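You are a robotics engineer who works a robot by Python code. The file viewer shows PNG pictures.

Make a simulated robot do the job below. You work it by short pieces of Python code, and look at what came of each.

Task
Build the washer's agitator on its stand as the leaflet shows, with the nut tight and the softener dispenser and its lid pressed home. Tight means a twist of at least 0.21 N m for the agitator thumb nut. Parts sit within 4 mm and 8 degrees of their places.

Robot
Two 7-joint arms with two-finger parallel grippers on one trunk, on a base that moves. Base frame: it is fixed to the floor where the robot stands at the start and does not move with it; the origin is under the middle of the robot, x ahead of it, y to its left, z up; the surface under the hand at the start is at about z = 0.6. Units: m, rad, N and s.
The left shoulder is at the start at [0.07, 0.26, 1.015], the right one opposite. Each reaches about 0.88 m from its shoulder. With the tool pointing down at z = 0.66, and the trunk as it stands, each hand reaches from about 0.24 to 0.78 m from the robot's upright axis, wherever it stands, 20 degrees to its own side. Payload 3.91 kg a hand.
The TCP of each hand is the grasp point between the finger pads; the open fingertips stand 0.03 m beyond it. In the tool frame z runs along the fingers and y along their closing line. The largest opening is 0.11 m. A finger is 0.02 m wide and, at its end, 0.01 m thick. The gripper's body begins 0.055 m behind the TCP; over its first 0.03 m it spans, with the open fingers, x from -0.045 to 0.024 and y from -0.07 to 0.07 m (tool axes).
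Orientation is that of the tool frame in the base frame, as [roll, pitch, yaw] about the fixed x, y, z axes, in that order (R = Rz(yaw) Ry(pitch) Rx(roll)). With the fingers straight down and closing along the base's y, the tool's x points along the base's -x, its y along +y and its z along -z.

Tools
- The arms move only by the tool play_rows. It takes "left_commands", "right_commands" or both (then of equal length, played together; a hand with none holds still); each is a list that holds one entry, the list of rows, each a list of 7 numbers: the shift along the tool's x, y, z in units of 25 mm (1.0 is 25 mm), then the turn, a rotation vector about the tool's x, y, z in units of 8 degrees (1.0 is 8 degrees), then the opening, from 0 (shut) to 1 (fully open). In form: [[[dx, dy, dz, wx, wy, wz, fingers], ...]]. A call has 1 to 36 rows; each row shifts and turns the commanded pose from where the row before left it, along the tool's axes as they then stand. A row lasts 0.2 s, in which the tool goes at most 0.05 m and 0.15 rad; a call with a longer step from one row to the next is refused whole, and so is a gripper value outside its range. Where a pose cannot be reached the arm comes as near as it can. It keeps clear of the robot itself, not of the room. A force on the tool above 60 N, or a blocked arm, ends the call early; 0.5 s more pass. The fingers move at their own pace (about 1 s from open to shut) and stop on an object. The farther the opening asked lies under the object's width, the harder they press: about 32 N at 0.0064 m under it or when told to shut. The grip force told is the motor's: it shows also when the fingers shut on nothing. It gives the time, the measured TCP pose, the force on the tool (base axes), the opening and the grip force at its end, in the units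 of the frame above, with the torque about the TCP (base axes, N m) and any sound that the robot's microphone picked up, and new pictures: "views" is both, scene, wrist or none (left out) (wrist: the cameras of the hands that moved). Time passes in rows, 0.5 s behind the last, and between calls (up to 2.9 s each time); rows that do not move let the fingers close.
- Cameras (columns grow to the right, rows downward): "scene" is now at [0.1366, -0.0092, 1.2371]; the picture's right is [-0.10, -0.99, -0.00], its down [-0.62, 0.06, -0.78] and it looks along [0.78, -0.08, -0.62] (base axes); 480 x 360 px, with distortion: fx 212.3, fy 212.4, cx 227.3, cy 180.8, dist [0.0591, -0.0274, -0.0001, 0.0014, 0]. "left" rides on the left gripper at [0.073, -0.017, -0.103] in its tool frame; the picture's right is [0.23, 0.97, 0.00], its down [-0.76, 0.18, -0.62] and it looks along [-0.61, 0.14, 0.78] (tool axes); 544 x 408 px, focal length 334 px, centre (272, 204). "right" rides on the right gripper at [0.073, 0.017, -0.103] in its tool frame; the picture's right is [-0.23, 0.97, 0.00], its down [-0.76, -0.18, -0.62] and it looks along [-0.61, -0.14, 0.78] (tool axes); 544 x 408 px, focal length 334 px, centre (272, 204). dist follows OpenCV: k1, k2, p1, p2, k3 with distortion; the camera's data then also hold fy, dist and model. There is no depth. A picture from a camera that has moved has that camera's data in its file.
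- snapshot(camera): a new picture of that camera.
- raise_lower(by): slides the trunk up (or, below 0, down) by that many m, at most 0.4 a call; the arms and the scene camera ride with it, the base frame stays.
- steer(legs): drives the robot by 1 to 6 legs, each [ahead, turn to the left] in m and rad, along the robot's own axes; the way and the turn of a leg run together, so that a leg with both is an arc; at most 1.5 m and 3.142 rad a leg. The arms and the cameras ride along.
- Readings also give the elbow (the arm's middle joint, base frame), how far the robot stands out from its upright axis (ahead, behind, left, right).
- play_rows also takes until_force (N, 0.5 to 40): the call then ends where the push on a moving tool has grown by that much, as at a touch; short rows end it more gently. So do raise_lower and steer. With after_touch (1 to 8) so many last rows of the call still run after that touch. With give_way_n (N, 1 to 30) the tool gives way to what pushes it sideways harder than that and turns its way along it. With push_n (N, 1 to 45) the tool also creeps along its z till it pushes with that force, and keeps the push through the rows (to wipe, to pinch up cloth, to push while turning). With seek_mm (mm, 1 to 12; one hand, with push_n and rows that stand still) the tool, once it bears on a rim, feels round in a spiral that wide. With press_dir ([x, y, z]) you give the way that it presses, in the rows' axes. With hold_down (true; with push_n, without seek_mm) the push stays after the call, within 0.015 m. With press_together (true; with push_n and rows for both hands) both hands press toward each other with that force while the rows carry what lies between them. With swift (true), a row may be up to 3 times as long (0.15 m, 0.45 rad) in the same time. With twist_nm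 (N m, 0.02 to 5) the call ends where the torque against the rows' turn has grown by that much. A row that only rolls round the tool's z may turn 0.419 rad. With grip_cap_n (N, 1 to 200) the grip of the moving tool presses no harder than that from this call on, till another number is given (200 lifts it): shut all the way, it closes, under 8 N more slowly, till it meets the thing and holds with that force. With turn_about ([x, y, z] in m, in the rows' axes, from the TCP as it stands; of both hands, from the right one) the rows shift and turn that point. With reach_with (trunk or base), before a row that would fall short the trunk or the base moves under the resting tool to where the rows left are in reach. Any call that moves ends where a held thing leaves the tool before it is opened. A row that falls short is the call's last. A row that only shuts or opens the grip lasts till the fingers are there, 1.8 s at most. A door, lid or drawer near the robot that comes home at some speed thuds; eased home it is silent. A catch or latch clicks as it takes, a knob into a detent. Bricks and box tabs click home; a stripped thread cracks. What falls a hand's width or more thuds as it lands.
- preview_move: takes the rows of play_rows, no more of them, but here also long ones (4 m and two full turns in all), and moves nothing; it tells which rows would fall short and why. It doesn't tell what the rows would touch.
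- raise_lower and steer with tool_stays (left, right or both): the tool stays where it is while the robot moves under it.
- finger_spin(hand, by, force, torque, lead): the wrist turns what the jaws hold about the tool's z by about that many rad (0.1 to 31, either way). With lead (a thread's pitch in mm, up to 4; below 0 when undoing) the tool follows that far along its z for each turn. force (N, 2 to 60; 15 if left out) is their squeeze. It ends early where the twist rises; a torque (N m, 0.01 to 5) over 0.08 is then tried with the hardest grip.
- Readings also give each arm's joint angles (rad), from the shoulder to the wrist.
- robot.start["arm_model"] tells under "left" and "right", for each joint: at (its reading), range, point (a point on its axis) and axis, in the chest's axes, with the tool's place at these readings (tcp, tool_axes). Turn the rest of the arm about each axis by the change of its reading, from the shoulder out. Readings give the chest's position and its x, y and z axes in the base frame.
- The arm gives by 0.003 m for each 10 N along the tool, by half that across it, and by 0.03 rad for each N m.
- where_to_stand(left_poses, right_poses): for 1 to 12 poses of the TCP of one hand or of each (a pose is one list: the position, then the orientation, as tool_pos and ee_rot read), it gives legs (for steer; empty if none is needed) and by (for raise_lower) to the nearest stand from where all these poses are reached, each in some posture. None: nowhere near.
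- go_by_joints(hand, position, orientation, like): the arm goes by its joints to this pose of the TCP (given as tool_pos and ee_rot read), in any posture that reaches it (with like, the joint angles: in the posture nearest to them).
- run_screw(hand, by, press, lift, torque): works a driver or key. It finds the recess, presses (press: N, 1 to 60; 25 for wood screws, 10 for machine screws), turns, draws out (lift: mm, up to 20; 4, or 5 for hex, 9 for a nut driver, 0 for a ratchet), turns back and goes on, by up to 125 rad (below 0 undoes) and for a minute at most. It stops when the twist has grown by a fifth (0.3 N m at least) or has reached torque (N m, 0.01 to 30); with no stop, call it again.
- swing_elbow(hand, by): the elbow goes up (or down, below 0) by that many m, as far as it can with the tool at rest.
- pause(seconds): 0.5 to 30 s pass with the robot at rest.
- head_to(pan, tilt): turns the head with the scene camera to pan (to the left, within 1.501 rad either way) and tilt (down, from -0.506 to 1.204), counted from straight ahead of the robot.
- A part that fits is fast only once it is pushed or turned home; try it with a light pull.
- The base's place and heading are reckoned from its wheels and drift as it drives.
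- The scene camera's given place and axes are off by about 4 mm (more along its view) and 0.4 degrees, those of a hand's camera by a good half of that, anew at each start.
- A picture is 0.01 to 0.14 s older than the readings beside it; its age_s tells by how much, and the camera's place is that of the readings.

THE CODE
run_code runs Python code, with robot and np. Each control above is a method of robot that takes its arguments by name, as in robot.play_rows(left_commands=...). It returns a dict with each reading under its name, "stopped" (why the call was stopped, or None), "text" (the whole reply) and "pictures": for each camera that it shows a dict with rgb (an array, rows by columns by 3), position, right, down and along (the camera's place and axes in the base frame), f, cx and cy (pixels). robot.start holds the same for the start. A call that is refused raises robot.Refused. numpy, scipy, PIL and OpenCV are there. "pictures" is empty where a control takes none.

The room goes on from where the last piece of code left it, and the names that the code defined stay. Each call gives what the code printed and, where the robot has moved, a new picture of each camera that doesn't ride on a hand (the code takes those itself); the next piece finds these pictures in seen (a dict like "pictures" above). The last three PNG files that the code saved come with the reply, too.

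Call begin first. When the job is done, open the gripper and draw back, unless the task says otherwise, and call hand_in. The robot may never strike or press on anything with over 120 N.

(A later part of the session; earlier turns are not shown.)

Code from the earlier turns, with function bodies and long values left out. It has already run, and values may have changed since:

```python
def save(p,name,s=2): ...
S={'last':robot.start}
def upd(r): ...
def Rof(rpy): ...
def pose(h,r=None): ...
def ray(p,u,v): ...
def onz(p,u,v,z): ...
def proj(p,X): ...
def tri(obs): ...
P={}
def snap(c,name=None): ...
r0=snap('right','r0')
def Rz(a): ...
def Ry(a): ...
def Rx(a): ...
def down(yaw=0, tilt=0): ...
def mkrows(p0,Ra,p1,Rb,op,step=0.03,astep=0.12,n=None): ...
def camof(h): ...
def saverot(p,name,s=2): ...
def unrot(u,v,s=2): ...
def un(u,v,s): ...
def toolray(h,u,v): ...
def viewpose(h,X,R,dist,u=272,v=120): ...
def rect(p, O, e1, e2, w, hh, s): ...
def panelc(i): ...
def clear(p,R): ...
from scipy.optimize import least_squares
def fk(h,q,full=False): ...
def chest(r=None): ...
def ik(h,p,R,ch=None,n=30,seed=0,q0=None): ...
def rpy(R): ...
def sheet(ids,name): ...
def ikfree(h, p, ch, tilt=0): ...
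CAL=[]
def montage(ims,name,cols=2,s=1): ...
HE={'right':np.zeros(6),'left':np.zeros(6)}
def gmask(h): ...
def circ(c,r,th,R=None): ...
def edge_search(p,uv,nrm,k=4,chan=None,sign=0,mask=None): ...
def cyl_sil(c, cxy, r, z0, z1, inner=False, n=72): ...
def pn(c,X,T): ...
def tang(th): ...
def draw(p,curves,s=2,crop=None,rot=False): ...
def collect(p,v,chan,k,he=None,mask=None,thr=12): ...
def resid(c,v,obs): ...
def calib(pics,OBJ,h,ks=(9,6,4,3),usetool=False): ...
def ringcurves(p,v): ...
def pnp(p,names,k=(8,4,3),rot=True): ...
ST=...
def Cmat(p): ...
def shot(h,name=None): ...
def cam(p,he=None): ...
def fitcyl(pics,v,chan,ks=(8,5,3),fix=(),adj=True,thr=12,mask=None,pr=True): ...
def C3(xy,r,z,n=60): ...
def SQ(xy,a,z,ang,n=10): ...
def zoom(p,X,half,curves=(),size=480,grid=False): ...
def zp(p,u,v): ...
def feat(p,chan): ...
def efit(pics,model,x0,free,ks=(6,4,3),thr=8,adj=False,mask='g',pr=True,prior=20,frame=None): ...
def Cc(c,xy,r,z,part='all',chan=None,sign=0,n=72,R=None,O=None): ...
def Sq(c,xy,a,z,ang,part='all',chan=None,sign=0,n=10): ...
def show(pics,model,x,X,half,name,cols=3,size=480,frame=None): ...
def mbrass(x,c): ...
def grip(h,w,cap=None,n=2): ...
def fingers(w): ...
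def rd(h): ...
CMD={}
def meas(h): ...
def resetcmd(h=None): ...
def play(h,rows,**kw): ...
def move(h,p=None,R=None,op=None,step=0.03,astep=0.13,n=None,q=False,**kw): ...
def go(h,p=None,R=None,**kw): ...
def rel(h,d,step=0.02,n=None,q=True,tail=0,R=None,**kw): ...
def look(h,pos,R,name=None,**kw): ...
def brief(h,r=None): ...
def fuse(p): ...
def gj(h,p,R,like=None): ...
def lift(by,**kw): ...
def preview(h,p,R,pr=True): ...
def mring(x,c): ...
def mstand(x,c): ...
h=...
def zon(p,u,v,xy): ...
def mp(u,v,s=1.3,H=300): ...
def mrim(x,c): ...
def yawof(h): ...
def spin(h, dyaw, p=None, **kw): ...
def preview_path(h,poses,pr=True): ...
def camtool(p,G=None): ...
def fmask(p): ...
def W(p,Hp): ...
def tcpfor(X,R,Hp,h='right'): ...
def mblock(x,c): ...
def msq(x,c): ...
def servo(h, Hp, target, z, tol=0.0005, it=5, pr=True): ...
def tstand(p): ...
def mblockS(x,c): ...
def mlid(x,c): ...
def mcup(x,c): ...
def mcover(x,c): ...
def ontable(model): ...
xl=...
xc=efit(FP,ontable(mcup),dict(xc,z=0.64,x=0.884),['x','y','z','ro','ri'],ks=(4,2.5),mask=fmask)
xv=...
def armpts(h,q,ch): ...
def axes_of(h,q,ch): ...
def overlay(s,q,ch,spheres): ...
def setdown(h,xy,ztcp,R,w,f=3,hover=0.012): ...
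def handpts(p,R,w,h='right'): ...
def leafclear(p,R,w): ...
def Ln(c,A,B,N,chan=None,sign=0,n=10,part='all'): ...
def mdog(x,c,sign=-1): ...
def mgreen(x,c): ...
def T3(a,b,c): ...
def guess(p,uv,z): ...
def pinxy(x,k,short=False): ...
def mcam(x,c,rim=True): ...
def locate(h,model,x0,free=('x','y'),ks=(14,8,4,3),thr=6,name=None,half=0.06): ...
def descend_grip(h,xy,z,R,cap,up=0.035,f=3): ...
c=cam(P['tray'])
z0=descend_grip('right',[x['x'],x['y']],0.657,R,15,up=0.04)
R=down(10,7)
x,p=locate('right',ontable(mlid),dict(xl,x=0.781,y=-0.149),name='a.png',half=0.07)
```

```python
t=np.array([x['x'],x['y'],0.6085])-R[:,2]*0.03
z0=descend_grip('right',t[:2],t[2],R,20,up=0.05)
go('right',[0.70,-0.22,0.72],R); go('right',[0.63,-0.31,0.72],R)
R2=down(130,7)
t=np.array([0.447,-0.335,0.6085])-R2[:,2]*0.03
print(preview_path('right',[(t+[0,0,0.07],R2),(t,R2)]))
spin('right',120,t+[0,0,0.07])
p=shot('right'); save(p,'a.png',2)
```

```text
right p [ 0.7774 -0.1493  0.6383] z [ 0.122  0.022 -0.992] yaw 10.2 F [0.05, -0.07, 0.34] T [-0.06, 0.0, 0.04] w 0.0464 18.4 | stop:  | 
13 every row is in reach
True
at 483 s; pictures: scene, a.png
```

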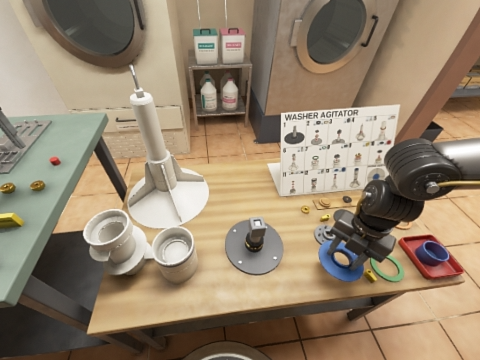

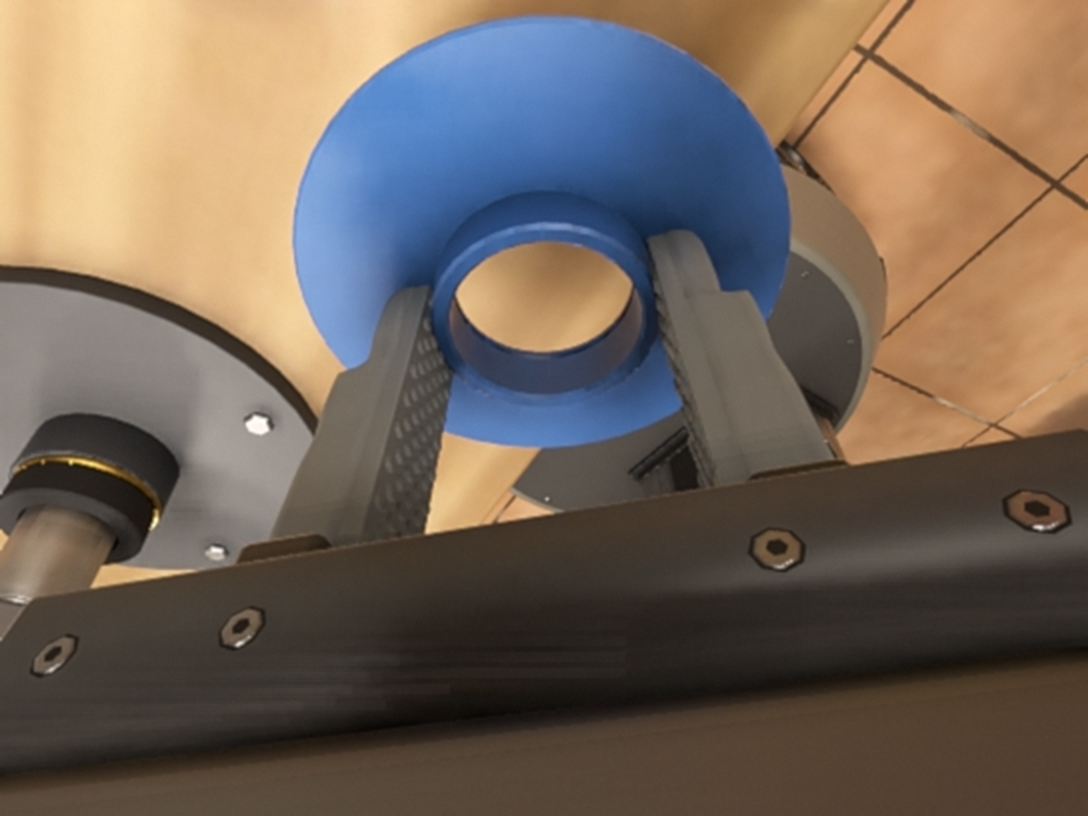

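```python
setdown('right',t[:2],z0,R2,0.065,hover=0.012)
rel('right',[0,0,0.06])
grip('right',0.11)
go('right',[0.52,-0.28,0.82],down(130))
ST3=[look('right',[0.56,-0.15,0.81],down(130)),look('right',[0.57,-0.135,0.80],down(190)),look('right',[0.555,-0.13,0.82],down(260))]
spin('right',-170,[0.55,-0.16,0.81]); ST3+=[look('right',[0.55,-0.17,0.79],down(80,10)),look('right',[0.54,-0.135,0.81],down(10))]
def mSB(x,c): return mstand(x,c)+mblockS(dict(x,x=x['x']+x['dx'],y=x['y']+x['dy']),c)
xs3=efit(ST3,mSB,dict(x=0.553,y=-0.135,dx=0,dy=0,z=0.7305,s=0.0367,si=0.0186,a=-1.5),['x','y'],ks=(10,6,4),mask=fmask)
xs3=efit(ST3,mSB,xs3,['x','y','z','a','dx','dy'],ks=(4,3),adj=True,mask=fmask)
show(ST3,lambda x,c:mSB(x,c)[2:],xs3,[xs3['x'],xs3['y'],0.71],0.045,'a.png',size=400)
go('right',[0.55,-0.42,0.85],down(30))
```

```text
right p [ 0.4494 -0.3368  0.638 ] z [-0.076  0.095 -0.993] yaw 129.6 F [-0.3, -0.4, 0.4] T [0.03, 0.04, 0.01] w 0.0463 19.0 | stop: stopped in row 8 (right hand): the force on the tool changed by as much as was asked; the commanded pose now lies on the row's line, as far along as the tool got | 
{'x': 0.5531, 'y': -0.1358} med 0.52 inl 358/598
{'x': 0.5538, 'y': -0.1362, 'z': 0.7323, 'a': -1.4415, 'dx': -0.0, 'dy': 0.0008} med 0.14 inl 535/583
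at 512 s; pictures: scene, a.png
```

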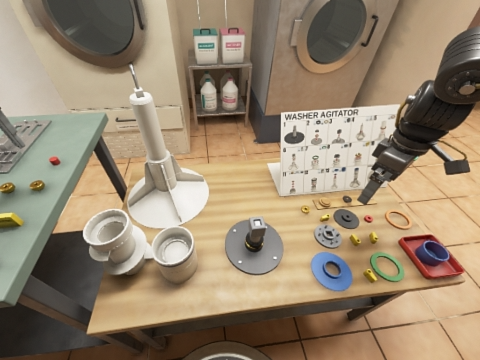

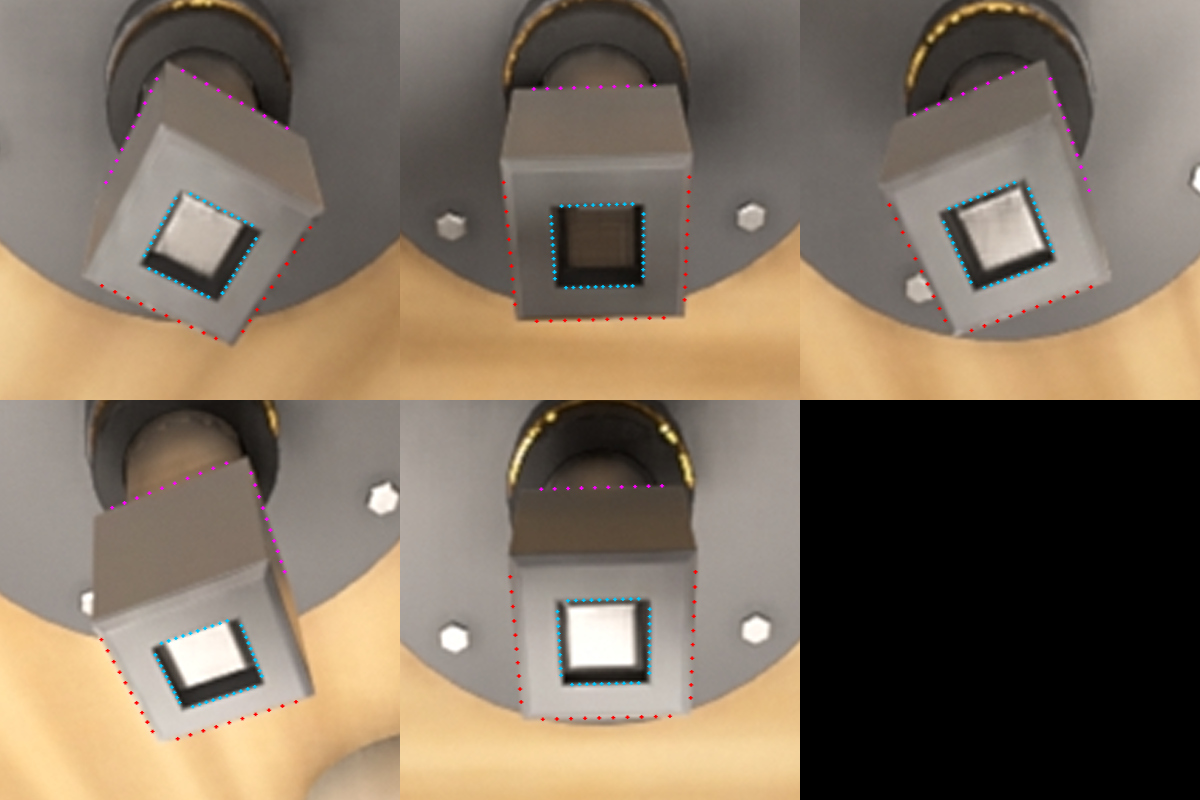

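```python
AX=np.array([0.5538,-0.1360])
print(S['last']['left_joint angles'])
ok=preview_path('left',[([0.54,0.15,0.98],down(-128)),([0.54,-0.05,0.90],down(-110)),([0.55,-0.13,0.81],down(-100))])
if ok:
    go('left',[0.54,0.15,0.98],down(-128)); go('left',[0.54,-0.05,0.90],down(-110))
    LC=[]
    for pos,R in [([0.55,-0.125,0.81],down(-100)),([0.54,-0.11,0.80],down(-50,0)),([0.55,-0.10,0.80],down(-90,15)),([0.56,-0.12,0.82],down(-160)),([0.56,-0.13,0.80],down(-220)),([0.55,-0.13,0.82],down(-280)),([0.53,-0.11,0.84],down(-330)),([0.55,-0.11,0.80],down(-280,-12))]:
        if preview('left',pos,R,pr=False): LC.append(look('left',pos,R)); print(LC[-1]['q'])
        else: preview('left',pos,R)
    montage([p['rgb'][:300] for p in LC],'a.png')
```

```text
[2.756, 0.841, -2.435, 1.951, -1.47, 0.688, 0.293]
11 every row is in reach
[2.051, -0.223, -2.011, 1.6, -1.0, 0.449, 1.827]
[1.97, -0.168, -1.908, 1.667, -1.129, 0.354, 2.693]
[1.957, 0.03, -1.936, 1.859, -0.883, 0.162, 2.021]
[2.15, -0.243, -2.135, 1.616, -0.833, 0.531, 0.824]
[2.089, -0.269, -2.122, 1.567, -0.873, 0.504, -0.246]
[2.142, -0.264, -2.101, 1.6, -0.864, 0.527, -1.258]
[2.25, -0.223, -2.119, 1.747, -0.761, 0.536, -2.032]
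[2.021, -0.047, -2.03, 1.791, -0.799, 0.283, -1.271]
at 535 s; pictures: scene, a.png
```

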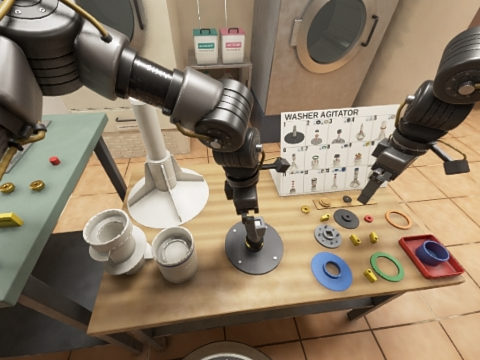

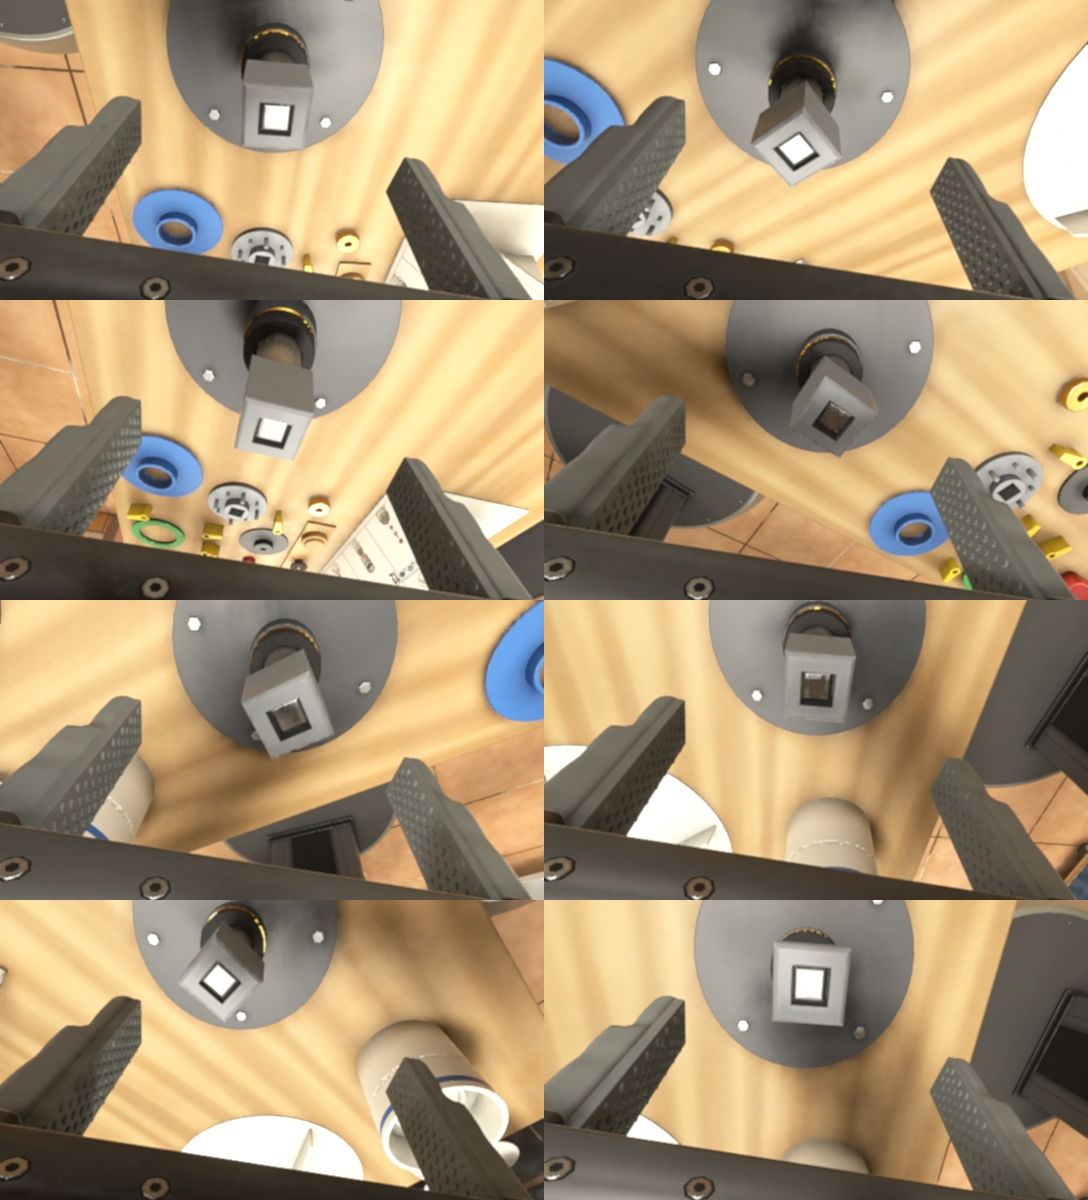

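```python
def calib2(pics,model,x,h,ks=(8,5,3,3)):
    for k in ks:
        obs=[]
        for p in pics:
            c=cam(p); o=[]
            for X,T,N,sel,chan,sign in model(x,c):
                uv,nr=pn(c,X,T); d=proj(c,X+1e-4*N)-uv; nr=nr*np.sign((d*nr).sum(1))[:,None]
                E,G,ok=edge_search(p,uv,nr,k,chan,sign,fmask(p)); ok&=(G>8)&sel
                o.append((X[ok],E[ok],nr[ok]))
            obs.append([np.concatenate(a) for a in zip(*o)])
        def f(v):
            HE[h]=v[:6]; rs=[np.r_[v[:3]/0.003,v[3:6]/0.002]*0.4]
            for i,p in enumerate(pics):
                a=v[6+6*i:12+6*i]; p['adj']=a; rs.append(np.r_[a[:3]/0.001,a[3:]/0.0004]*0.4)
                X,E,nr=obs[i]; rs.append(((proj(cam(p),X)-E)*nr).sum(1))
            return np.concatenate(rs)
        s=least_squares(f,np.r_[HE[h],np.concatenate([p.get('adj',np.zeros(6)) for p in pics])],loss='soft_l1',f_scale=0.5,x_scale=1e-3); f(s.x)
        print(k,HE[h],np.median(np.abs(s.fun)))
    print(np.array([p['adj'] for p in pics])*1e3)
calib2(LC,mSB,xs3,'left')
show(LC,lambda x,c:mSB(x,c)[2:],xs3,[xs3['x'],xs3['y'],0.71],0.045,'a.png',size=350,cols=4)
grip('left',0.03); p=shot('left')
montage([zoom(camtool(p),[0,0,-0.02],0.04,fingers(p['w']),600)],'b.png',cols=1)
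```

```text
8 [ 0.0051  0.0023 -0.0047 -0.0015  0.0008  0.0091] 0.19214600368541124
5 [ 0.0055  0.0023 -0.0048 -0.0015  0.0009  0.0093] 0.18300774624919747
3 [ 0.0057  0.0023 -0.0045 -0.0015  0.001   0.0094] 0.16016074581586326
3 [ 0.0058  0.0023 -0.0045 -0.0015  0.001   0.0094] 0.16274572712295726
[[-0.1973  3.159   0.0039  1.731  -0.3841  0.0927]
 [ 0.1043  4.4045 -0.1152  2.0125 -0.4632  0.4383]
 [ 1.9723  2.3009 -0.0231  1.4027 -0.4597  1.3788]
 [-0.1556  2.6131  0.0026  1.2179 -0.1769 -0.173 ]
 [-0.739   0.8455  0.0358  1.5144 -0.5671 -0.0432]
 [ 0.0156  1.7069  0.5712  1.4311 -0.1768 -0.2218]
 [ 0.042   1.4509 -0.1871  1.6679 -0.2871 -1.0488]
 [ 1.5157  0.6109 -0.2683  1.1783 -0.8801  0.0913]]
at 537 s; pictures: scene, a.png, b.png
```

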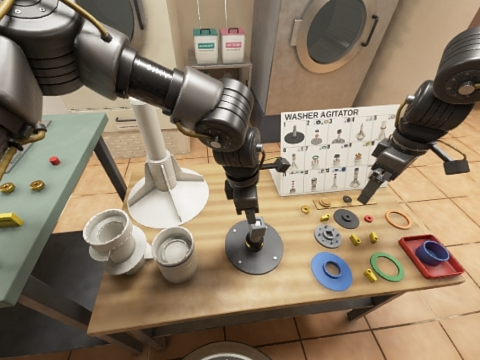

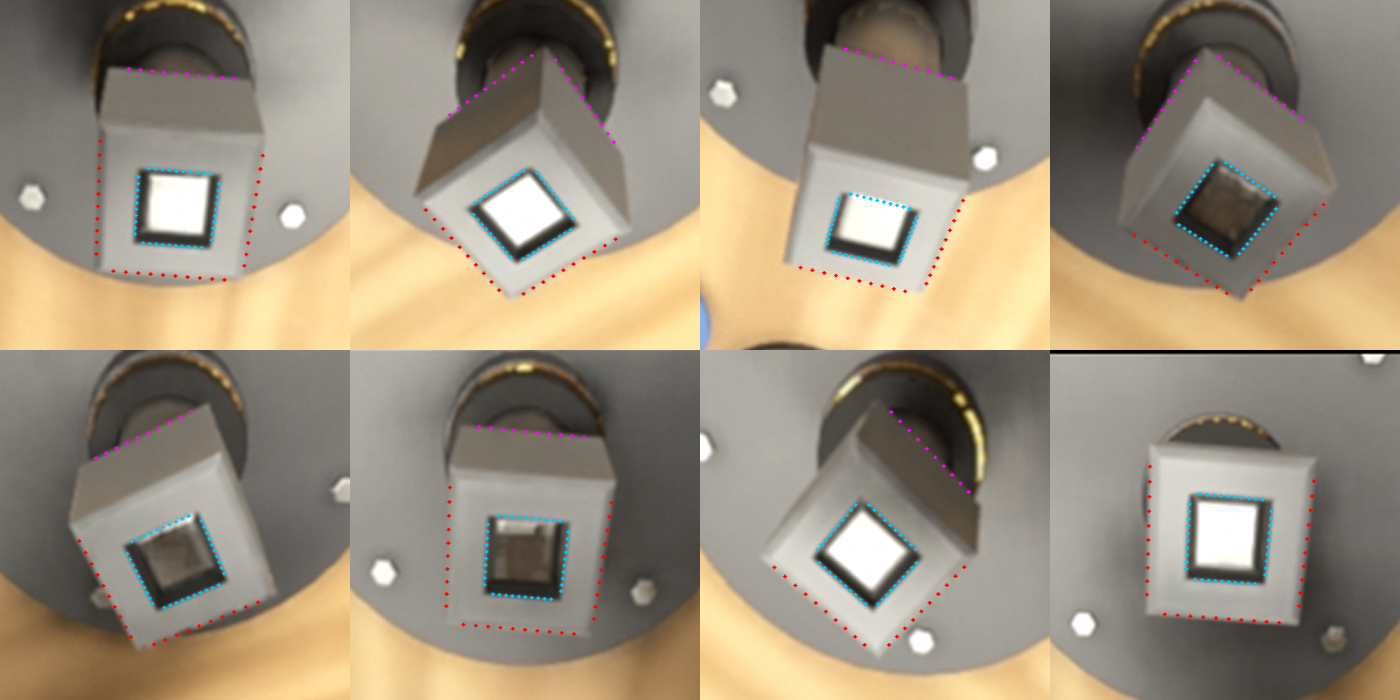

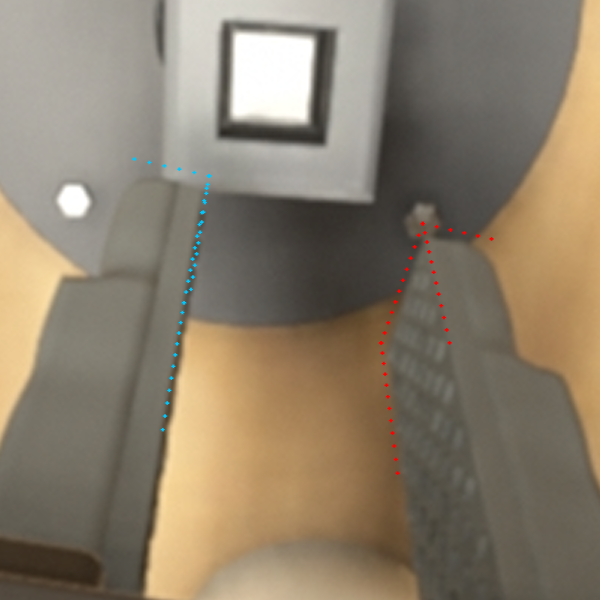

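```python
def mfing(x,c,w):
    out=[]; xa,xb,zt=x['xa'],x['xb'],x['zt']
    for s in (1,-1):
        y=s*(w/2+x['g'])+x['y']
        if s*(c['position'][1]-y)<-0.004:   # pad face seen
            out.append(Ln(c,[xa-0.002,y,zt],[xb+0.002,y,zt],[0,0,1],[1,1,0.5],1,n=14))
            out.append(Ln(c,[xb,y,zt-0.002],[xb,y,zt-0.025],[-1,0,0],[1,1,0.5],1,n=14))
        out.append(Ln(c,[xa,y+s*0.001,zt],[xa,y+s*0.005,zt],[1,0,1],[1,1,0.5],1,n=8))
    return out
def fingobs(pics,x,k):
    obs=[]
    for p in pics:
        c=camtool(p,np.eye(3)); o=[]
        for X,T,N,sel,chan,sign in mfing(x,c,p['w']):
            uv,nr=pn(c,X,T); d=proj(c,X+1e-4*N)-uv; nr=nr*np.sign((d*nr).sum(1))[:,None]
            E,G,ok=edge_search(p,uv,nr,k,chan,sign); o.append((ok&(G>25),E,nr))
        obs.append(o)
    return obs
def fingres(pics,x,obs):
    rs=[]
    for p,o in zip(pics,obs):
        c=camtool(p,np.eye(3))
        for cv,(ok,E,nr) in zip(mfing(x,c,p['w']),o): rs.append(((proj(c,cv[0])-E)*nr).sum(1)[ok])
    return np.concatenate(rs)
RF=[CAL[0],CAL[2],CAL[4],P['fing70'],P['fing30'],ST[2]]
xf=dict(xa=0.01,xb=-0.01,zt=0.03,g=0.0005,y=0.0)
for k in (4,3):
    ob=fingobs(RF,xf,k); ns=['xa','xb','zt','g','y']
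    s=least_squares(lambda v:fingres(RF,dict(zip(ns,v)),ob),[xf[n] for n in ns],loss='cauchy',f_scale=0.5,x_scale=1e-3); xf=dict(zip(ns,s.x)); print(xf,np.median(np.abs(s.fun)))
LF=[p]+[LC[0],LC[3],LC[5]]
grip('left',0.07); LF.append(shot('left')); grip('left',0.11)
xfl=dict(xf,y=0.0)
HE['left']=np.zeros(6); off=np.zeros(3)
for p in LC: p.pop('adj',None)
h='left'
for k in (12,8,5,3,3):
    obs=[]
    for p in LC:
        c=cam(p); o=[]
        for X,T,N,sel,chan,sign in mSB(xs3,c):
            X=X+off
            uv,nr=pn(c,X,T); d=proj(c,X+1e-4*N)-uv; nr=nr*np.sign((d*nr).sum(1))[:,None]
            E,G,ok=edge_search(p,uv,nr,k,chan,sign,fmask(p)); ok&=(G>8)&sel
            o.append((X[ok]-off,E[ok],nr[ok]))
        obs.append([np.concatenate(a) for a in zip(*o)])
    fo=fingobs(LF,xfl,min(k,6))
    def f(v):
        HE[h]=v[:6]; rs=[np.r_[v[:3]/0.003,v[3:6]/0.003]*0.4,fingres(LF,xfl,fo)]
        for i,p in enumerate(LC):
            a=v[9+6*i:15+6*i]; p['adj']=a; rs.append(np.r_[a[:3]/0.001,a[3:]/0.0004]*0.4)
            X,E,nr=obs[i]; rs.append(((proj(cam(p),X+v[6:9])-E)*nr).sum(1))
        return np.concatenate(rs)
    s=least_squares(f,np.r_[HE[h],off,np.concatenate([p.get('adj',np.zeros(6)) for p in LC])],loss='soft_l1',f_scale=0.5,x_scale=1e-3); f(s.x); off=s.x[6:9]
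    print(k,HE[h],off,np.median(np.abs(s.fun)),np.median(np.abs(fingres(LF,xfl,fo))))
print(np.array([p['adj'] for p in LC])*1e3)
print([np.round((p['raw'][0]-p['raw'][2])*1e3,1) for p in LC])
```

```text
Traceback (most recent call last):
  File "code81", line 30, in <module>
    s=least_squares(lambda v:fingres(RF,dict(zip(ns,v)),ob),[xf[n] for n in ns],loss='cauchy',f_scale=0.5,x_scale=1e-3); xf=dict(zip(ns,s.x)); print(xf,np.median(np.abs(s.fun)))
  File "code81", line 30, in <lambda>
    s=least_squares(lambda v:fingres(RF,dict(zip(ns,v)),ob),[xf[n] for n in ns],loss='cauchy',f_scale=0.5,x_scale=1e-3); xf=dict(zip(ns,s.x)); print(xf,np.median(np.abs(s.fun)))
                             ~~~~~~~^^^^^^^^^^^^^^^^^^^^^^^
  File "code81", line 24, in fingres
    for cv,(ok,E,nr) in zip(mfing(x,c,p['w']),o): rs.append(((proj(c,cv[0])-E)*nr).sum(1)[ok])
                                                              ~~~~~~~~~~~~~^~
ValueError: operands could not be broadcast together with shapes (14,2) (8,2)
at 537 s; pictures: none, as the robot has not moved
```

```python
def mfing(x,c,w):
    out=[]; xa,xb,zt=x['xa'],x['xb'],x['zt']
    for s in (1,-1):
        y=s*(w/2+x['g'])+x['y']
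        if s*np.sign(c['position'][1])<0 or w>0.05:
            out.append(Ln(c,[xa-0.002,y,zt],[xb+0.002,y,zt],[0,0,1],[1,1,0.5],1,n=14))
            out.append(Ln(c,[xb,y,zt-0.002],[xb,y,zt-0.025],[-1,0,0],[1,1,0.5],1,n=14))
        out.append(Ln(c,[xa,y+s*0.001,zt],[xa,y+s*0.005,zt],[1,0,1],[1,1,0.5],1,n=8))
    return out
xf=dict(xa=0.01,xb=-0.01,zt=0.03,g=0.0005,y=0.0)
for k in (4,3):
    ob=fingobs(RF,xf,k); ns=['xa','xb','zt','g','y']
    s=least_squares(lambda v:fingres(RF,dict(zip(ns,v)),ob),[xf[n] for n in ns],loss='cauchy',f_scale=0.5,x_scale=1e-3); xf=dict(zip(ns,s.x)); print(xf,np.median(np.abs(s.fun)))
LF=[shot('left')]+[LC[0],LC[3],LC[5]]
grip('left',0.07); LF.append(shot('left')); grip('left',0.11)
xfl=dict(xf,y=0.0)
HE['left']=np.zeros(6); off=np.zeros(3)
for p in LC: p.pop('adj',None)
h='left'
for k in (12,8,5,3,3):
    obs=[]
    for p in LC:
        c=cam(p); o=[]
        for X,T,N,sel,chan,sign in mSB(xs3,c):
            X=X+off
            uv,nr=pn(c,X,T); d=proj(c,X+1e-4*N)-uv; nr=nr*np.sign((d*nr).sum(1))[:,None]
            E,G,ok=edge_search(p,uv,nr,k,chan,sign,fmask(p)); ok&=(G>8)&sel
            o.append((X[ok]-off,E[ok],nr[ok]))
        obs.append([np.concatenate(a) for a in zip(*o)])
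    fo=fingobs(LF,xfl,min(k,6))
    def f(v):
        HE[h]=v[:6]; rs=[np.r_[v[:3]/0.003,v[3:6]/0.003]*0.4,fingres(LF,xfl,fo)]
        for i,p in enumerate(LC):
            a=v[9+6*i:15+6*i]; p['adj']=a; rs.append(np.r_[a[:3]/0.001,a[3:]/0.0004]*0.4)
            X,E,nr=obs[i]; rs.append(((proj(cam(p),X+v[6:9])-E)*nr).sum(1))
        return np.concatenate(rs)
    s=least_squares(f,np.r_[HE[h],off,np.concatenate([p.get('adj',np.zeros(6)) for p in LC])],loss='soft_l1',f_scale=0.5,x_scale=1e-3); f(s.x); off=s.x[6:9]
    print(k,HE[h],off,np.median(np.abs(s.fun)),np.median(np.abs(fingres(LF,xfl,fo))))
print(np.array([p['adj'] for p in LC])*1e3)
print([np.round((p['raw'][0]-p['raw'][2])*1e3,1) for p in LC])
```

```text
{'xa': np.float64(0.009789017502101599), 'xb': np.float64(-0.009471895021562779), 'zt': np.float64(0.030183230658187205), 'g': np.float64(0.0006526268638219051), 'y': np.float64(0.0002687874390844659)} 0.12132178842090335
{'xa': np.float64(0.00978688758798469), 'xb': np.float64(-0.009508692584635187), 'zt': np.float64(0.030213716520928035), 'g': np.float64(0.0006666730965916164), 'y': np.float64(0.0002632100319212368)} 0.11454552156383913
12 [ 0.0049 -0.0001 -0.0017 -0.0015 -0.0008  0.0084] [-0.0016  0.0005 -0.0005] 0.20342136596634278 0.21157301677060958
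8 [ 0.0048 -0.0009  0.0001 -0.0012 -0.0004  0.0077] [-0.0016  0.0005  0.0005] 0.1971548132111671 0.193389108979571
5 [ 0.0051 -0.0006 -0.0001 -0.0012 -0.0004  0.0077] [-0.0016  0.0005  0.0004] 0.18957938680659675 0.18880215385814186
3 [ 0.0054 -0.0005 -0.     -0.0012 -0.0003  0.0077] [-0.0016  0.0005  0.0005] 0.17355758620497252 0.18599479484192313
3 [ 0.0055 -0.0005 -0.     -0.0012 -0.0003  0.0077] [-0.0016  0.0005  0.0005] 0.17350672721152904 0.18626552074674382
[[-0.0101  3.8568  0.1375  0.2997 -1.9379  0.0986]
 [-0.0064  5.2002  0.0399  2.1841 -1.1645  0.4135]
 [ 2.1341  4.2936  0.115   0.4212 -1.9892  1.9449]
 [ 0.3073  3.1124  0.0959 -1.938  -0.8153 -0.0883]
 [-0.2022  0.9453  0.2127 -1.7878  0.7399  0.0411]
 [ 0.0338  1.3165  0.7756 -0.2714  2.2943 -0.2114]
 [-0.1787  1.3632  0.0532  1.6527  1.6327 -1.0106]
 [ 1.5048  1.1504 -0.1205 -0.4663  1.4843 -0.2325]]
[array([ 0.7, -0.9,  3.2]), array([-0.7, -1.4,  1.3]), array([-0.9, -0.4,  0.9]), array([ 0.9, -0.3,  0.5]), array([ 1.3, -0.9,  1.1]), array([0.4, 0.5, 0.8]), array([ 0.7, -0.7,  0.9]), array([-0.8,  0.2,  0.7])]
at 539 s; pictures: scene
```

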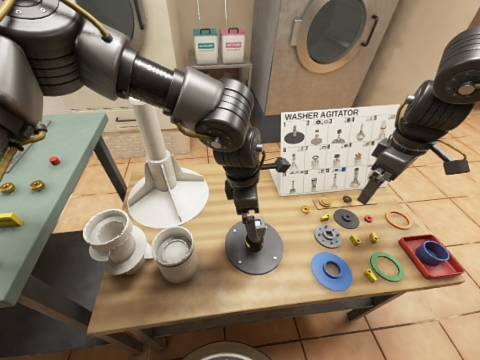

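```python
FS={'left':1.0,'right':1.0}
_cam=cam; _camtool=camtool
def cam(p,he=None):
    c=_cam(p,he)
    if 'hand' in p: c['f']=p['f']*FS[p['hand']]
    return c
def camtool(p,G=None):
    c=_camtool(p,G); c['f']=p['f']*FS[p['hand']]; return c
def jointcal(h,pics,fp,usef,wf=1.0,ks=(5,3,3)):
    off=np.zeros(3)
    for k in ks:
        obs=[]
        for p in pics:
            c=cam(p); o=[]
            for X,T,N,sel,chan,sign in mSB(xs3,c):
                X=X+off
                uv,nr=pn(c,X,T); d=proj(c,X+1e-4*N)-uv; nr=nr*np.sign((d*nr).sum(1))[:,None]
                E,G,ok=edge_search(p,uv,nr,k,chan,sign,fmask(p)); ok&=(G>8)&sel
                o.append((X[ok]-off,E[ok],nr[ok]))
            obs.append([np.concatenate(a) for a in zip(*o)])
        fo=fingobs(fp,xfl,k)
        def f(v):
            HE[h]=v[:6]; FS[h]=1+v[9]*usef; rs=[np.r_[v[:3]/0.003,v[3:6]/0.003,v[9]/0.03]*0.4,wf*fingres(fp,xfl,fo)]
            for i,p in enumerate(pics):
                a=v[10+6*i:16+6*i]; p['adj']=a; rs.append(np.r_[a[:3]/0.001,a[3:]/0.0004]*0.4)
                X,E,nr=obs[i]; rs.append(((proj(cam(p),X+v[6:9])-E)*nr).sum(1))
            return np.concatenate(rs)
        s=least_squares(f,np.r_[HE[h],off,FS[h]-1,np.concatenate([p.get('adj',np.zeros(6)) for p in pics])],loss='soft_l1',f_scale=0.5,x_scale=1e-3); f(s.x); off=s.x[6:9]
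    print(h,'HE',HE[h],'off',off,'fs',FS[h],'cost',s.cost,np.median(np.abs(s.fun)),'fing',np.median(np.abs(fingres(fp,xfl,fo))))
    print(np.round(np.array([p['adj'] for p in pics])*1e3,1))
jointcal('left',LC,LF,1)
jointcal('left',LC,LF,1,wf=0.01)
print([p['f'] for p in LC[:1]], np.mean([p['raw'][3].T@(p['raw'][0]-p['raw'][2]) for p in LC],0))
show(LC[:4],mSB,xs3,[xs3['x'],xs3['y'],0.65],0.11,'a.png',size=600,cols=2)
```

```text
left HE [ 0.0052 -0.0005 -0.     -0.0012 -0.0004  0.0081] off [-0.0016  0.0005  0.0007] fs 0.9976614953335611 cost 66.12762110867297 0.1695620928566468 fing 0.18925665427500776
[[-0.   3.8  0.1  0.3 -2.   0.1]
 [ 0.1  5.3  0.   2.3 -1.2  0.4]
 [ 2.1  4.3  0.1  0.5 -2.1  2. ]
 [ 0.4  3.2  0.1 -2.  -0.9 -0.1]
 [-0.2  0.6  0.2 -1.9  0.8  0. ]
 [ 0.   1.3  0.9 -0.3  2.4 -0.2]
 [ 0.   1.4  0.1  1.7  1.7 -1. ]
 [ 1.6  1.2 -0.1 -0.5  1.5 -0.2]]
left HE [ 0.0044  0.0017 -0.0034 -0.0014  0.0002  0.012 ] off [-0.0016  0.0004 -0.0009] fs 0.991370318380604 cost 45.40623620163391 0.1341416879432325 fing 1.6950723011729567
[[-0.1  3.7  0.   0.1  0.1  0. ]
 [ 0.5  5.  -0.1  0.5 -0.1  0.3]
 [ 2.   3.  -0.1 -0.2  0.2  1.2]
 [ 0.3  3.2 -0.1 -0.3  0.3 -0.2]
 [-0.4  0.4  0.1  0.  -0.1 -0. ]
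 [ 0.3  1.6  0.6 -0.1  0.1 -0.2]
 [ 0.6  1.5 -0.2  0.2 -0.  -1.2]
 [ 1.8  0.9 -0.3 -0.2 -0.4  0.1]]
[333.6] [-0.     -0.0002 -0.0011]
at 539 s; pictures: a.png
```

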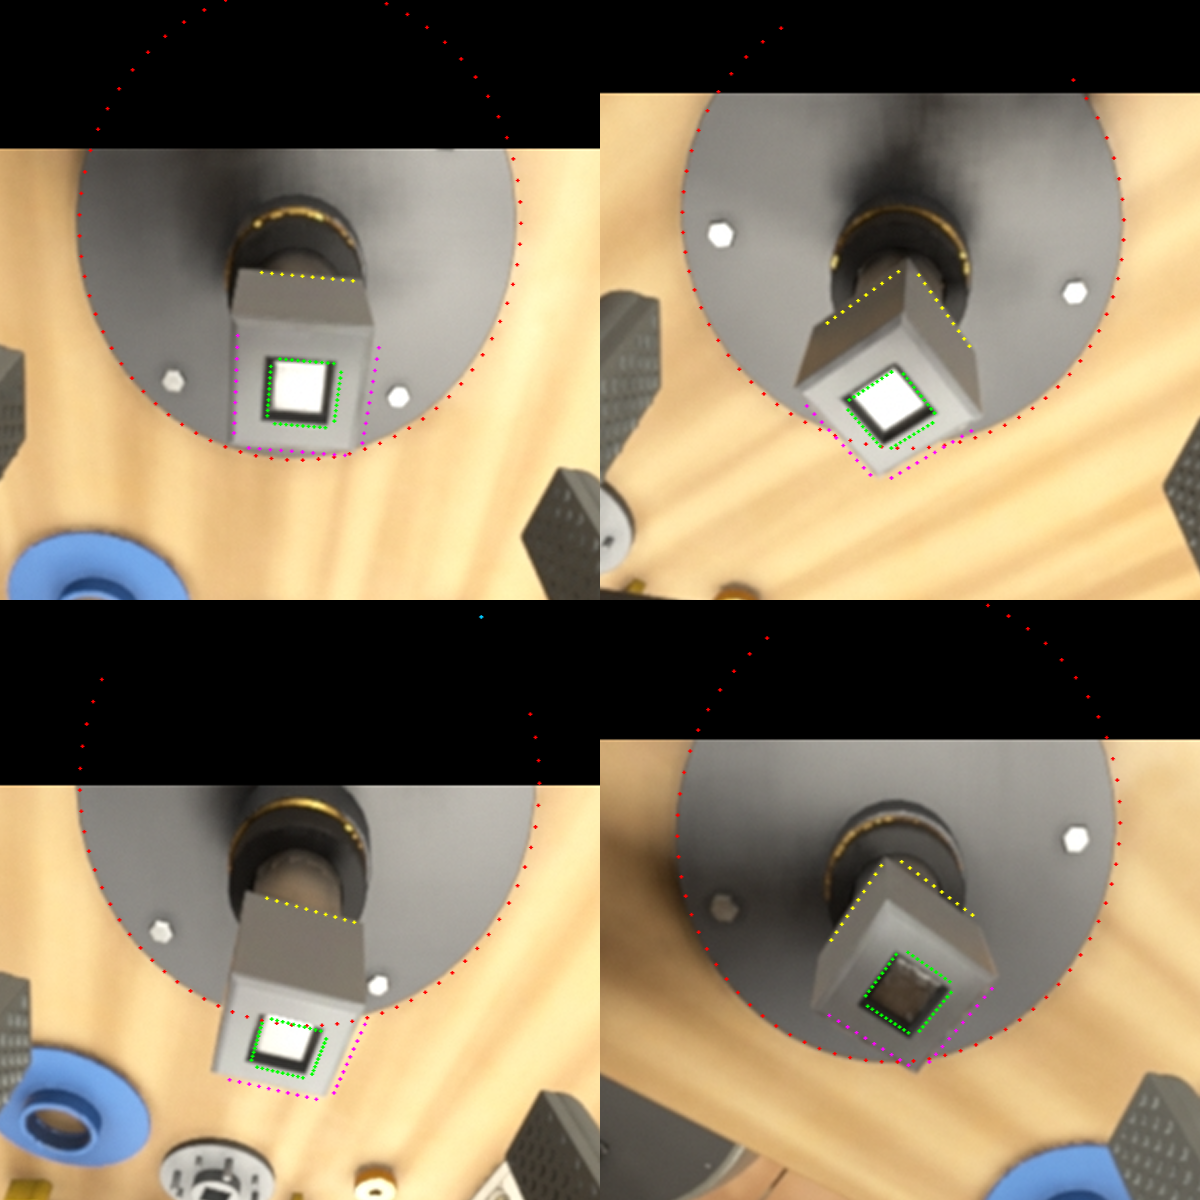

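```python
grip('left',0.004,n=3)
R=down(-271.4)
go('left',[0.5525,-0.135,0.79],R)
go('left',[0.5525,-0.135,0.772],R)
grip('left',0.018)
r=rel('left',[0,0,-0.02],n=20,until_force=3,q=False)
p=shot('left'); print(p['tp'],p['raw'][0],p['raw'][2]); P['ltouch']=p
montage([zoom(p,np.r_[AX,0.73],0.04,[SQ(AX,0.0367,0.7308,-1.4),SQ(AX,0.0367,0.6887,-1.4)],700)],'a.png',cols=1)
rel('left',[0,0,0.04])
```

```text
left p [ 0.552  -0.1358  0.7601] z [-0.003  0.003 -1.   ] yaw 88.7 F [-0.4, 0.2, 1.3] T [-0.01, -0.02, -0.03] w 0.0177 0.1 | stop: stopped in row 15 (left hand): the force on the tool changed by as much as was asked; the commanded pose now lies on the row's line, as far along as the tool got | 
[ 0.5524 -0.136   0.7604] [ 0.5533 -0.1365  0.7608] [ 0.5519 -0.1349  0.7591]
at 548 s; pictures: scene, a.png
```

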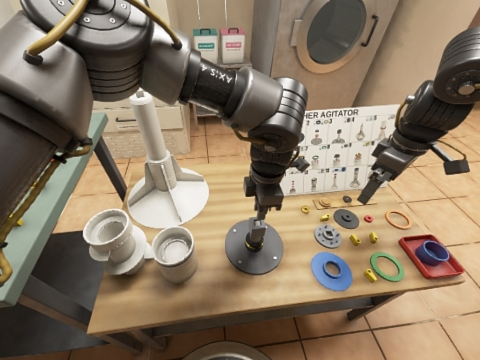

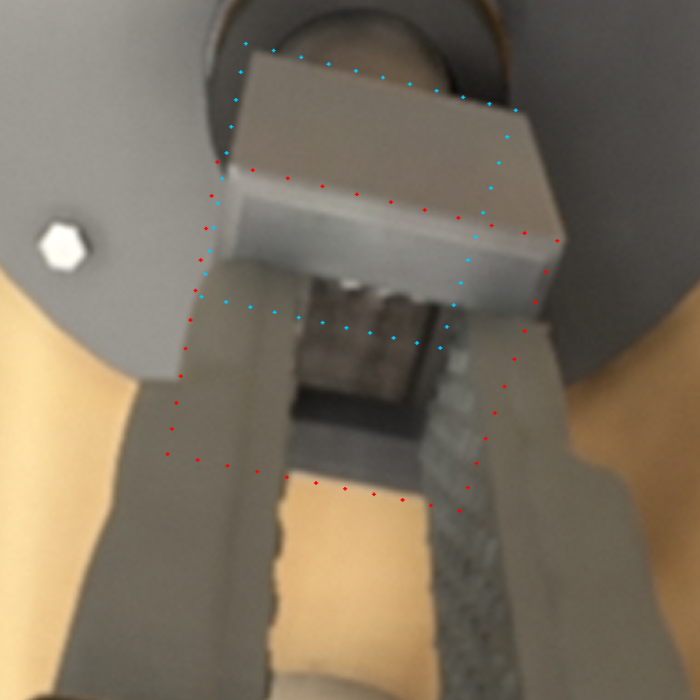

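```python
FS['left']=1.0
def mSB2(x,c):
    xy=[x['x'],x['y']]; xb=[x['x']+x['dx'],x['y']+x['dy']]
    return [Cc(c,xy,x['R'],x['zs'],'far',[1,0.3,-0.5],1),Sq(c,xb,x['s'],x['z']-0.002,x['a'],'far'),Sq(c,xb,x['si'],x['z'],x['a'],'all',[1,1,1],1),Sq(c,xb,x['s'],x['zb'],x['a'],'near')]
def jointcal2(h,pics,fp,x,free,ks=(5,3,3),wf=1.0):
    x=dict(x); n=len(free)
    for k in ks:
        obs=[]
        for p in pics:
            c=cam(p); o=[]
            for X,T,N,sel,chan,sign in mSB2(x,c):
                uv,nr=pn(c,X,T); d=proj(c,X+1e-4*N)-uv; nr=nr*np.sign((d*nr).sum(1))[:,None]
                E,G,ok=edge_search(p,uv,nr,k,chan,sign,fmask(p)); ok&=(G>8)&sel
                o.append((ok,E[ok],nr[ok]))
            obs.append(o)
        fo=fingobs(fp,xfl,k)
        def f(v):
            HE[h]=v[:6]; y=dict(x); y.update(zip(free,v[6:6+n])); rs=[np.r_[v[:3]/0.003,v[3:6]/0.003],wf*0.4*fingres(fp,xfl,fo)]
            for i,p in enumerate(pics):
                a=v[6+n+6*i:12+n+6*i]; p['adj']=a; rs.append(np.r_[a[:3]/0.001,a[3:]/0.0004]); c=cam(p)
                for cv,(ok,E,nr) in zip(mSB2(y,c),obs[i]): rs.append(((proj(c,cv[0][ok])-E)*nr).sum(1)*0.7 if ok.any() else np.zeros(0))
            return np.concatenate(rs)
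        s=least_squares(f,np.r_[HE[h],[x[a] for a in free],np.concatenate([p.get('adj',np.zeros(6)) for p in pics])],loss='soft_l1',f_scale=1.0,x_scale=1e-3); f(s.x); x.update(zip(free,s.x[6:6+n]))
    print(h,'HE',HE[h],{a:round(float(x[a]),4) for a in free},'cost %.1f'%s.cost,'fing %.2f'%np.median(np.abs(fingres(fp,xfl,fo))))
    print(np.round(np.array([p['adj'] for p in pics])*1e3,1))
    return x
HEr=HE['right'].copy()
x0=dict(xs3,R=0.0891,zs=0.6112,zb=0.687,z=0.7303,s=0.0375,si=0.019)
xR=jointcal2('right',ST3,RF,x0,['x','y','dx','dy','R','zs','zb','z','s','si','a'])
print('old',HEr); HEr2=HE['right'].copy(); HE['right']=HEr
xL=jointcal2('left',LC,LF,dict(x0,x=0.5522),['x','y','dx','dy','R','zs','zb','z','s','si','a'])
```

```text
right HE [ 0.0026  0.0024  0.0019 -0.0008  0.0001  0.0024] {'x': 0.5531, 'y': -0.136, 'dx': -0.0004, 'dy': 0.0006, 'R': 0.0894, 'zs': 0.6102, 'zb': 0.6855, 'z': 0.7291, 's': 0.0376, 'si': 0.019, 'a': -1.3072} cost 31.0 fing 0.12
[[-0.2 -0.2 -0.  -0.3  0.1 -0. ]
 [ 0.   0.1 -0.   0.4  0.  -0. ]
 [-0.  -0.   0.  -0.1  0.  -0.1]
 [ 0.1  0.2  0.  -0.1 -0.   0. ]
 [ 0.1  0.1  0.   0.2 -0.1  0.1]]
old [ 0.002  -0.0003  0.002  -0.0001 -0.0001  0.0024]
left HE [ 0.0008 -0.0015 -0.0005 -0.001  -0.0009  0.0076] {'x': 0.5528, 'y': -0.136, 'dx': -0.0005, 'dy': 0.0006, 'R': 0.0902, 'zs': 0.6081, 'zb': 0.6854, 'z': 0.7286, 's': 0.0381, 'si': 0.0191, 'a': -1.6902} cost 34.9 fing 0.17
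[[-0.  -0.  -0.   0.1 -0.3  0. ]
 [ 0.1 -0.   0.   0.2  0.   0. ]
 [-0.1  0.1 -0.   0.   0.1  0.1]
 [ 0.   0.1 -0.  -0.2  0.1 -0. ]
 [-0.2 -0.1  0.   0.3 -0.5 -0.2]
 [ 0.  -0.1  0.1 -0.1 -0.1  0.1]
 [ 0.   0.1 -0.  -0.3  0.2 -0.1]
 [ 0.1 -0.  -0.  -0.1  0.3  0. ]]
at 548 s; pictures: none, as the robot has not moved
```

```python
HE['right']=HEr2
AX=np.array([0.5530,-0.1360]); BLK=np.array([0.5525,-0.1354])
grip('left',0.11)
spin('left',150,[0.53,-0.02,0.85])
lift(0.34); print(chest()[0]); brief('left'); brief('right')
AG=[]
for pos,R in [([0.66,0.13,1.16],down(-40)),([0.74,0.14,1.14],down(-30)),([0.76,0.16,1.14],down(-90)),([0.78,0.14,1.14],down(-160)),([0.76,0.11,1.14],down(-250))]:
    if preview('left',pos,R,pr=False): AG.append(look('left',pos,R)); print(AG[-1]['q'])
    else: preview('left',pos,R)
montage([p['rgb'][:300] for p in AG],'a.png',s=1.3)
```

```text
[0.1113 0.0134 1.3487]
left p [ 0.5306 -0.0189  1.1869] z [ 0.004 -0.006 -1.   ] yaw -121.5 F [-0.7, -0.5, 0.5] T [0.01, 0.01, 0.02] w 0.11 0.1 | stop:  | 
right p [ 0.5492 -0.419   1.1893] z [-0.003  0.    -1.   ] yaw 30.1 F [0.0, -0.7, 0.6] T [0.01, -0.01, 0.01] w 0.1098 0.1 | stop:  | 
[1.983, 0.44, -1.981, 1.799, -1.264, 0.309, 2.353]
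[1.909, 0.353, -2.07, 1.4, -1.25, 0.377, 2.224]
[1.967, 0.33, -2.239, 1.354, -1.127, 0.476, 1.155]
[1.944, 0.232, -2.285, 1.201, -1.11, 0.559, -0.106]
[1.955, 0.22, -2.227, 1.288, -1.122, 0.51, -1.583]
at 572 s; pictures: scene, a.png
```

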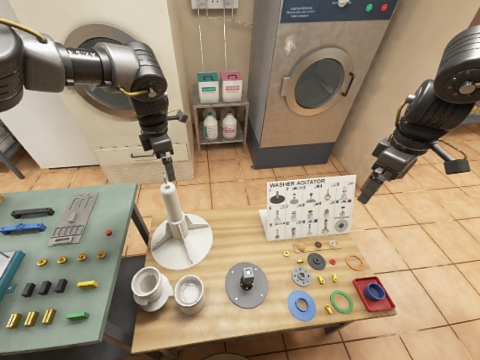

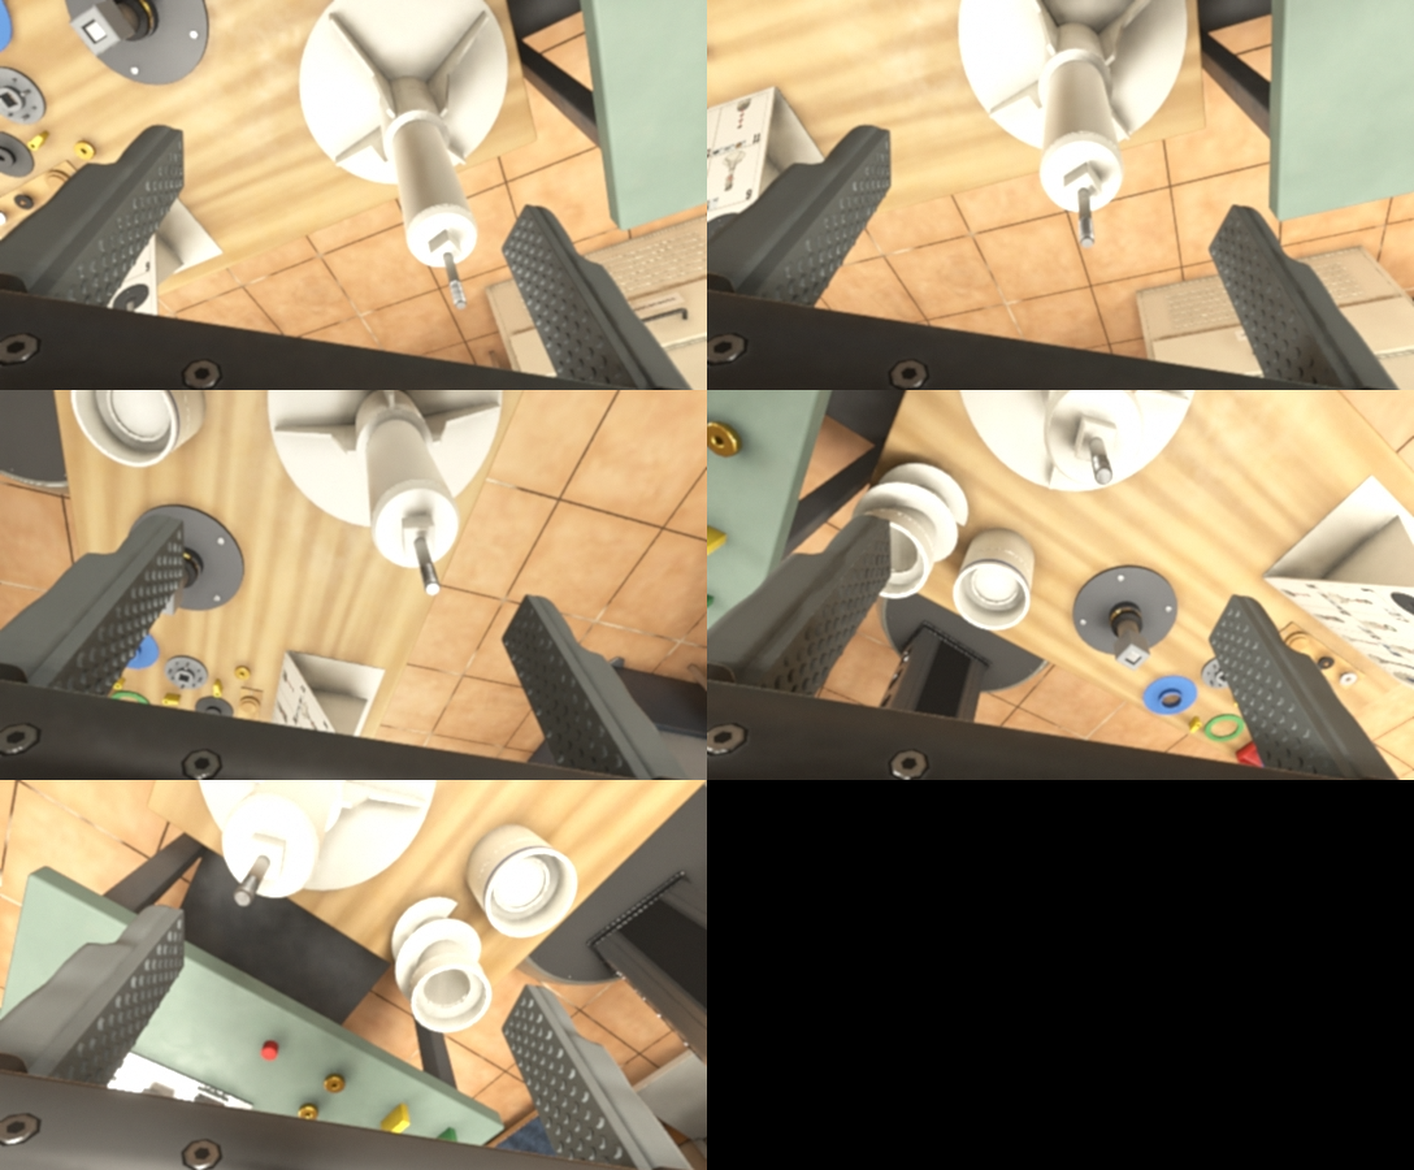

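```python
cs=[cam(p) for p in AG]
Xs,e=tri([(cs[0],*mp(461,303)),(cs[1],*mp(1088,242)),(cs[2],*mp(433,589)),(cs[3],*mp(1104,477)),(cs[4],*mp(243,899))]); print(Xs,np.round(e,4))
WH=[0,0.3,1]
def magit(x,c):
    xy=[x['x'],x['y']]
    return [Cc(c,xy,x['R'],x['zr'],'all',WH,-1,n=144),Cc(c,xy,x['rp'],x['zp'],'far',WH,-1)]
xA=efit(AG,magit,dict(x=Xs[0],y=Xs[1],R=0.14,zr=0.603,rp=0.025,zp=0.985),['x','y','R','zr','rp','zp'],ks=(8,5,3),mask=fmask,thr=12)
A=np.array([xA['x'],xA['y']])
montage([zoom(p,np.r_[A,1.01],0.05,[C3(A,xA['rp'],xA['zp']),SQ(A,0.018,1.003,10,4),C3(A,0.003,Xs[2],12)],480) for p in AG],'a.png',cols=3)
show(AG[:3],magit,xA,np.r_[A,0.7],0.16,'b.png')
```

```text
[0.8026 0.1346 1.0518] [0.0009 0.0008 0.001  0.0007 0.0003]
{'x': 0.803, 'y': 0.1343, 'R': 0.1498, 'zr': 0.6046, 'rp': 0.0259, 'zp': 0.9793} med 0.16 inl 457/485
at 572 s; pictures: a.png, b.png
```

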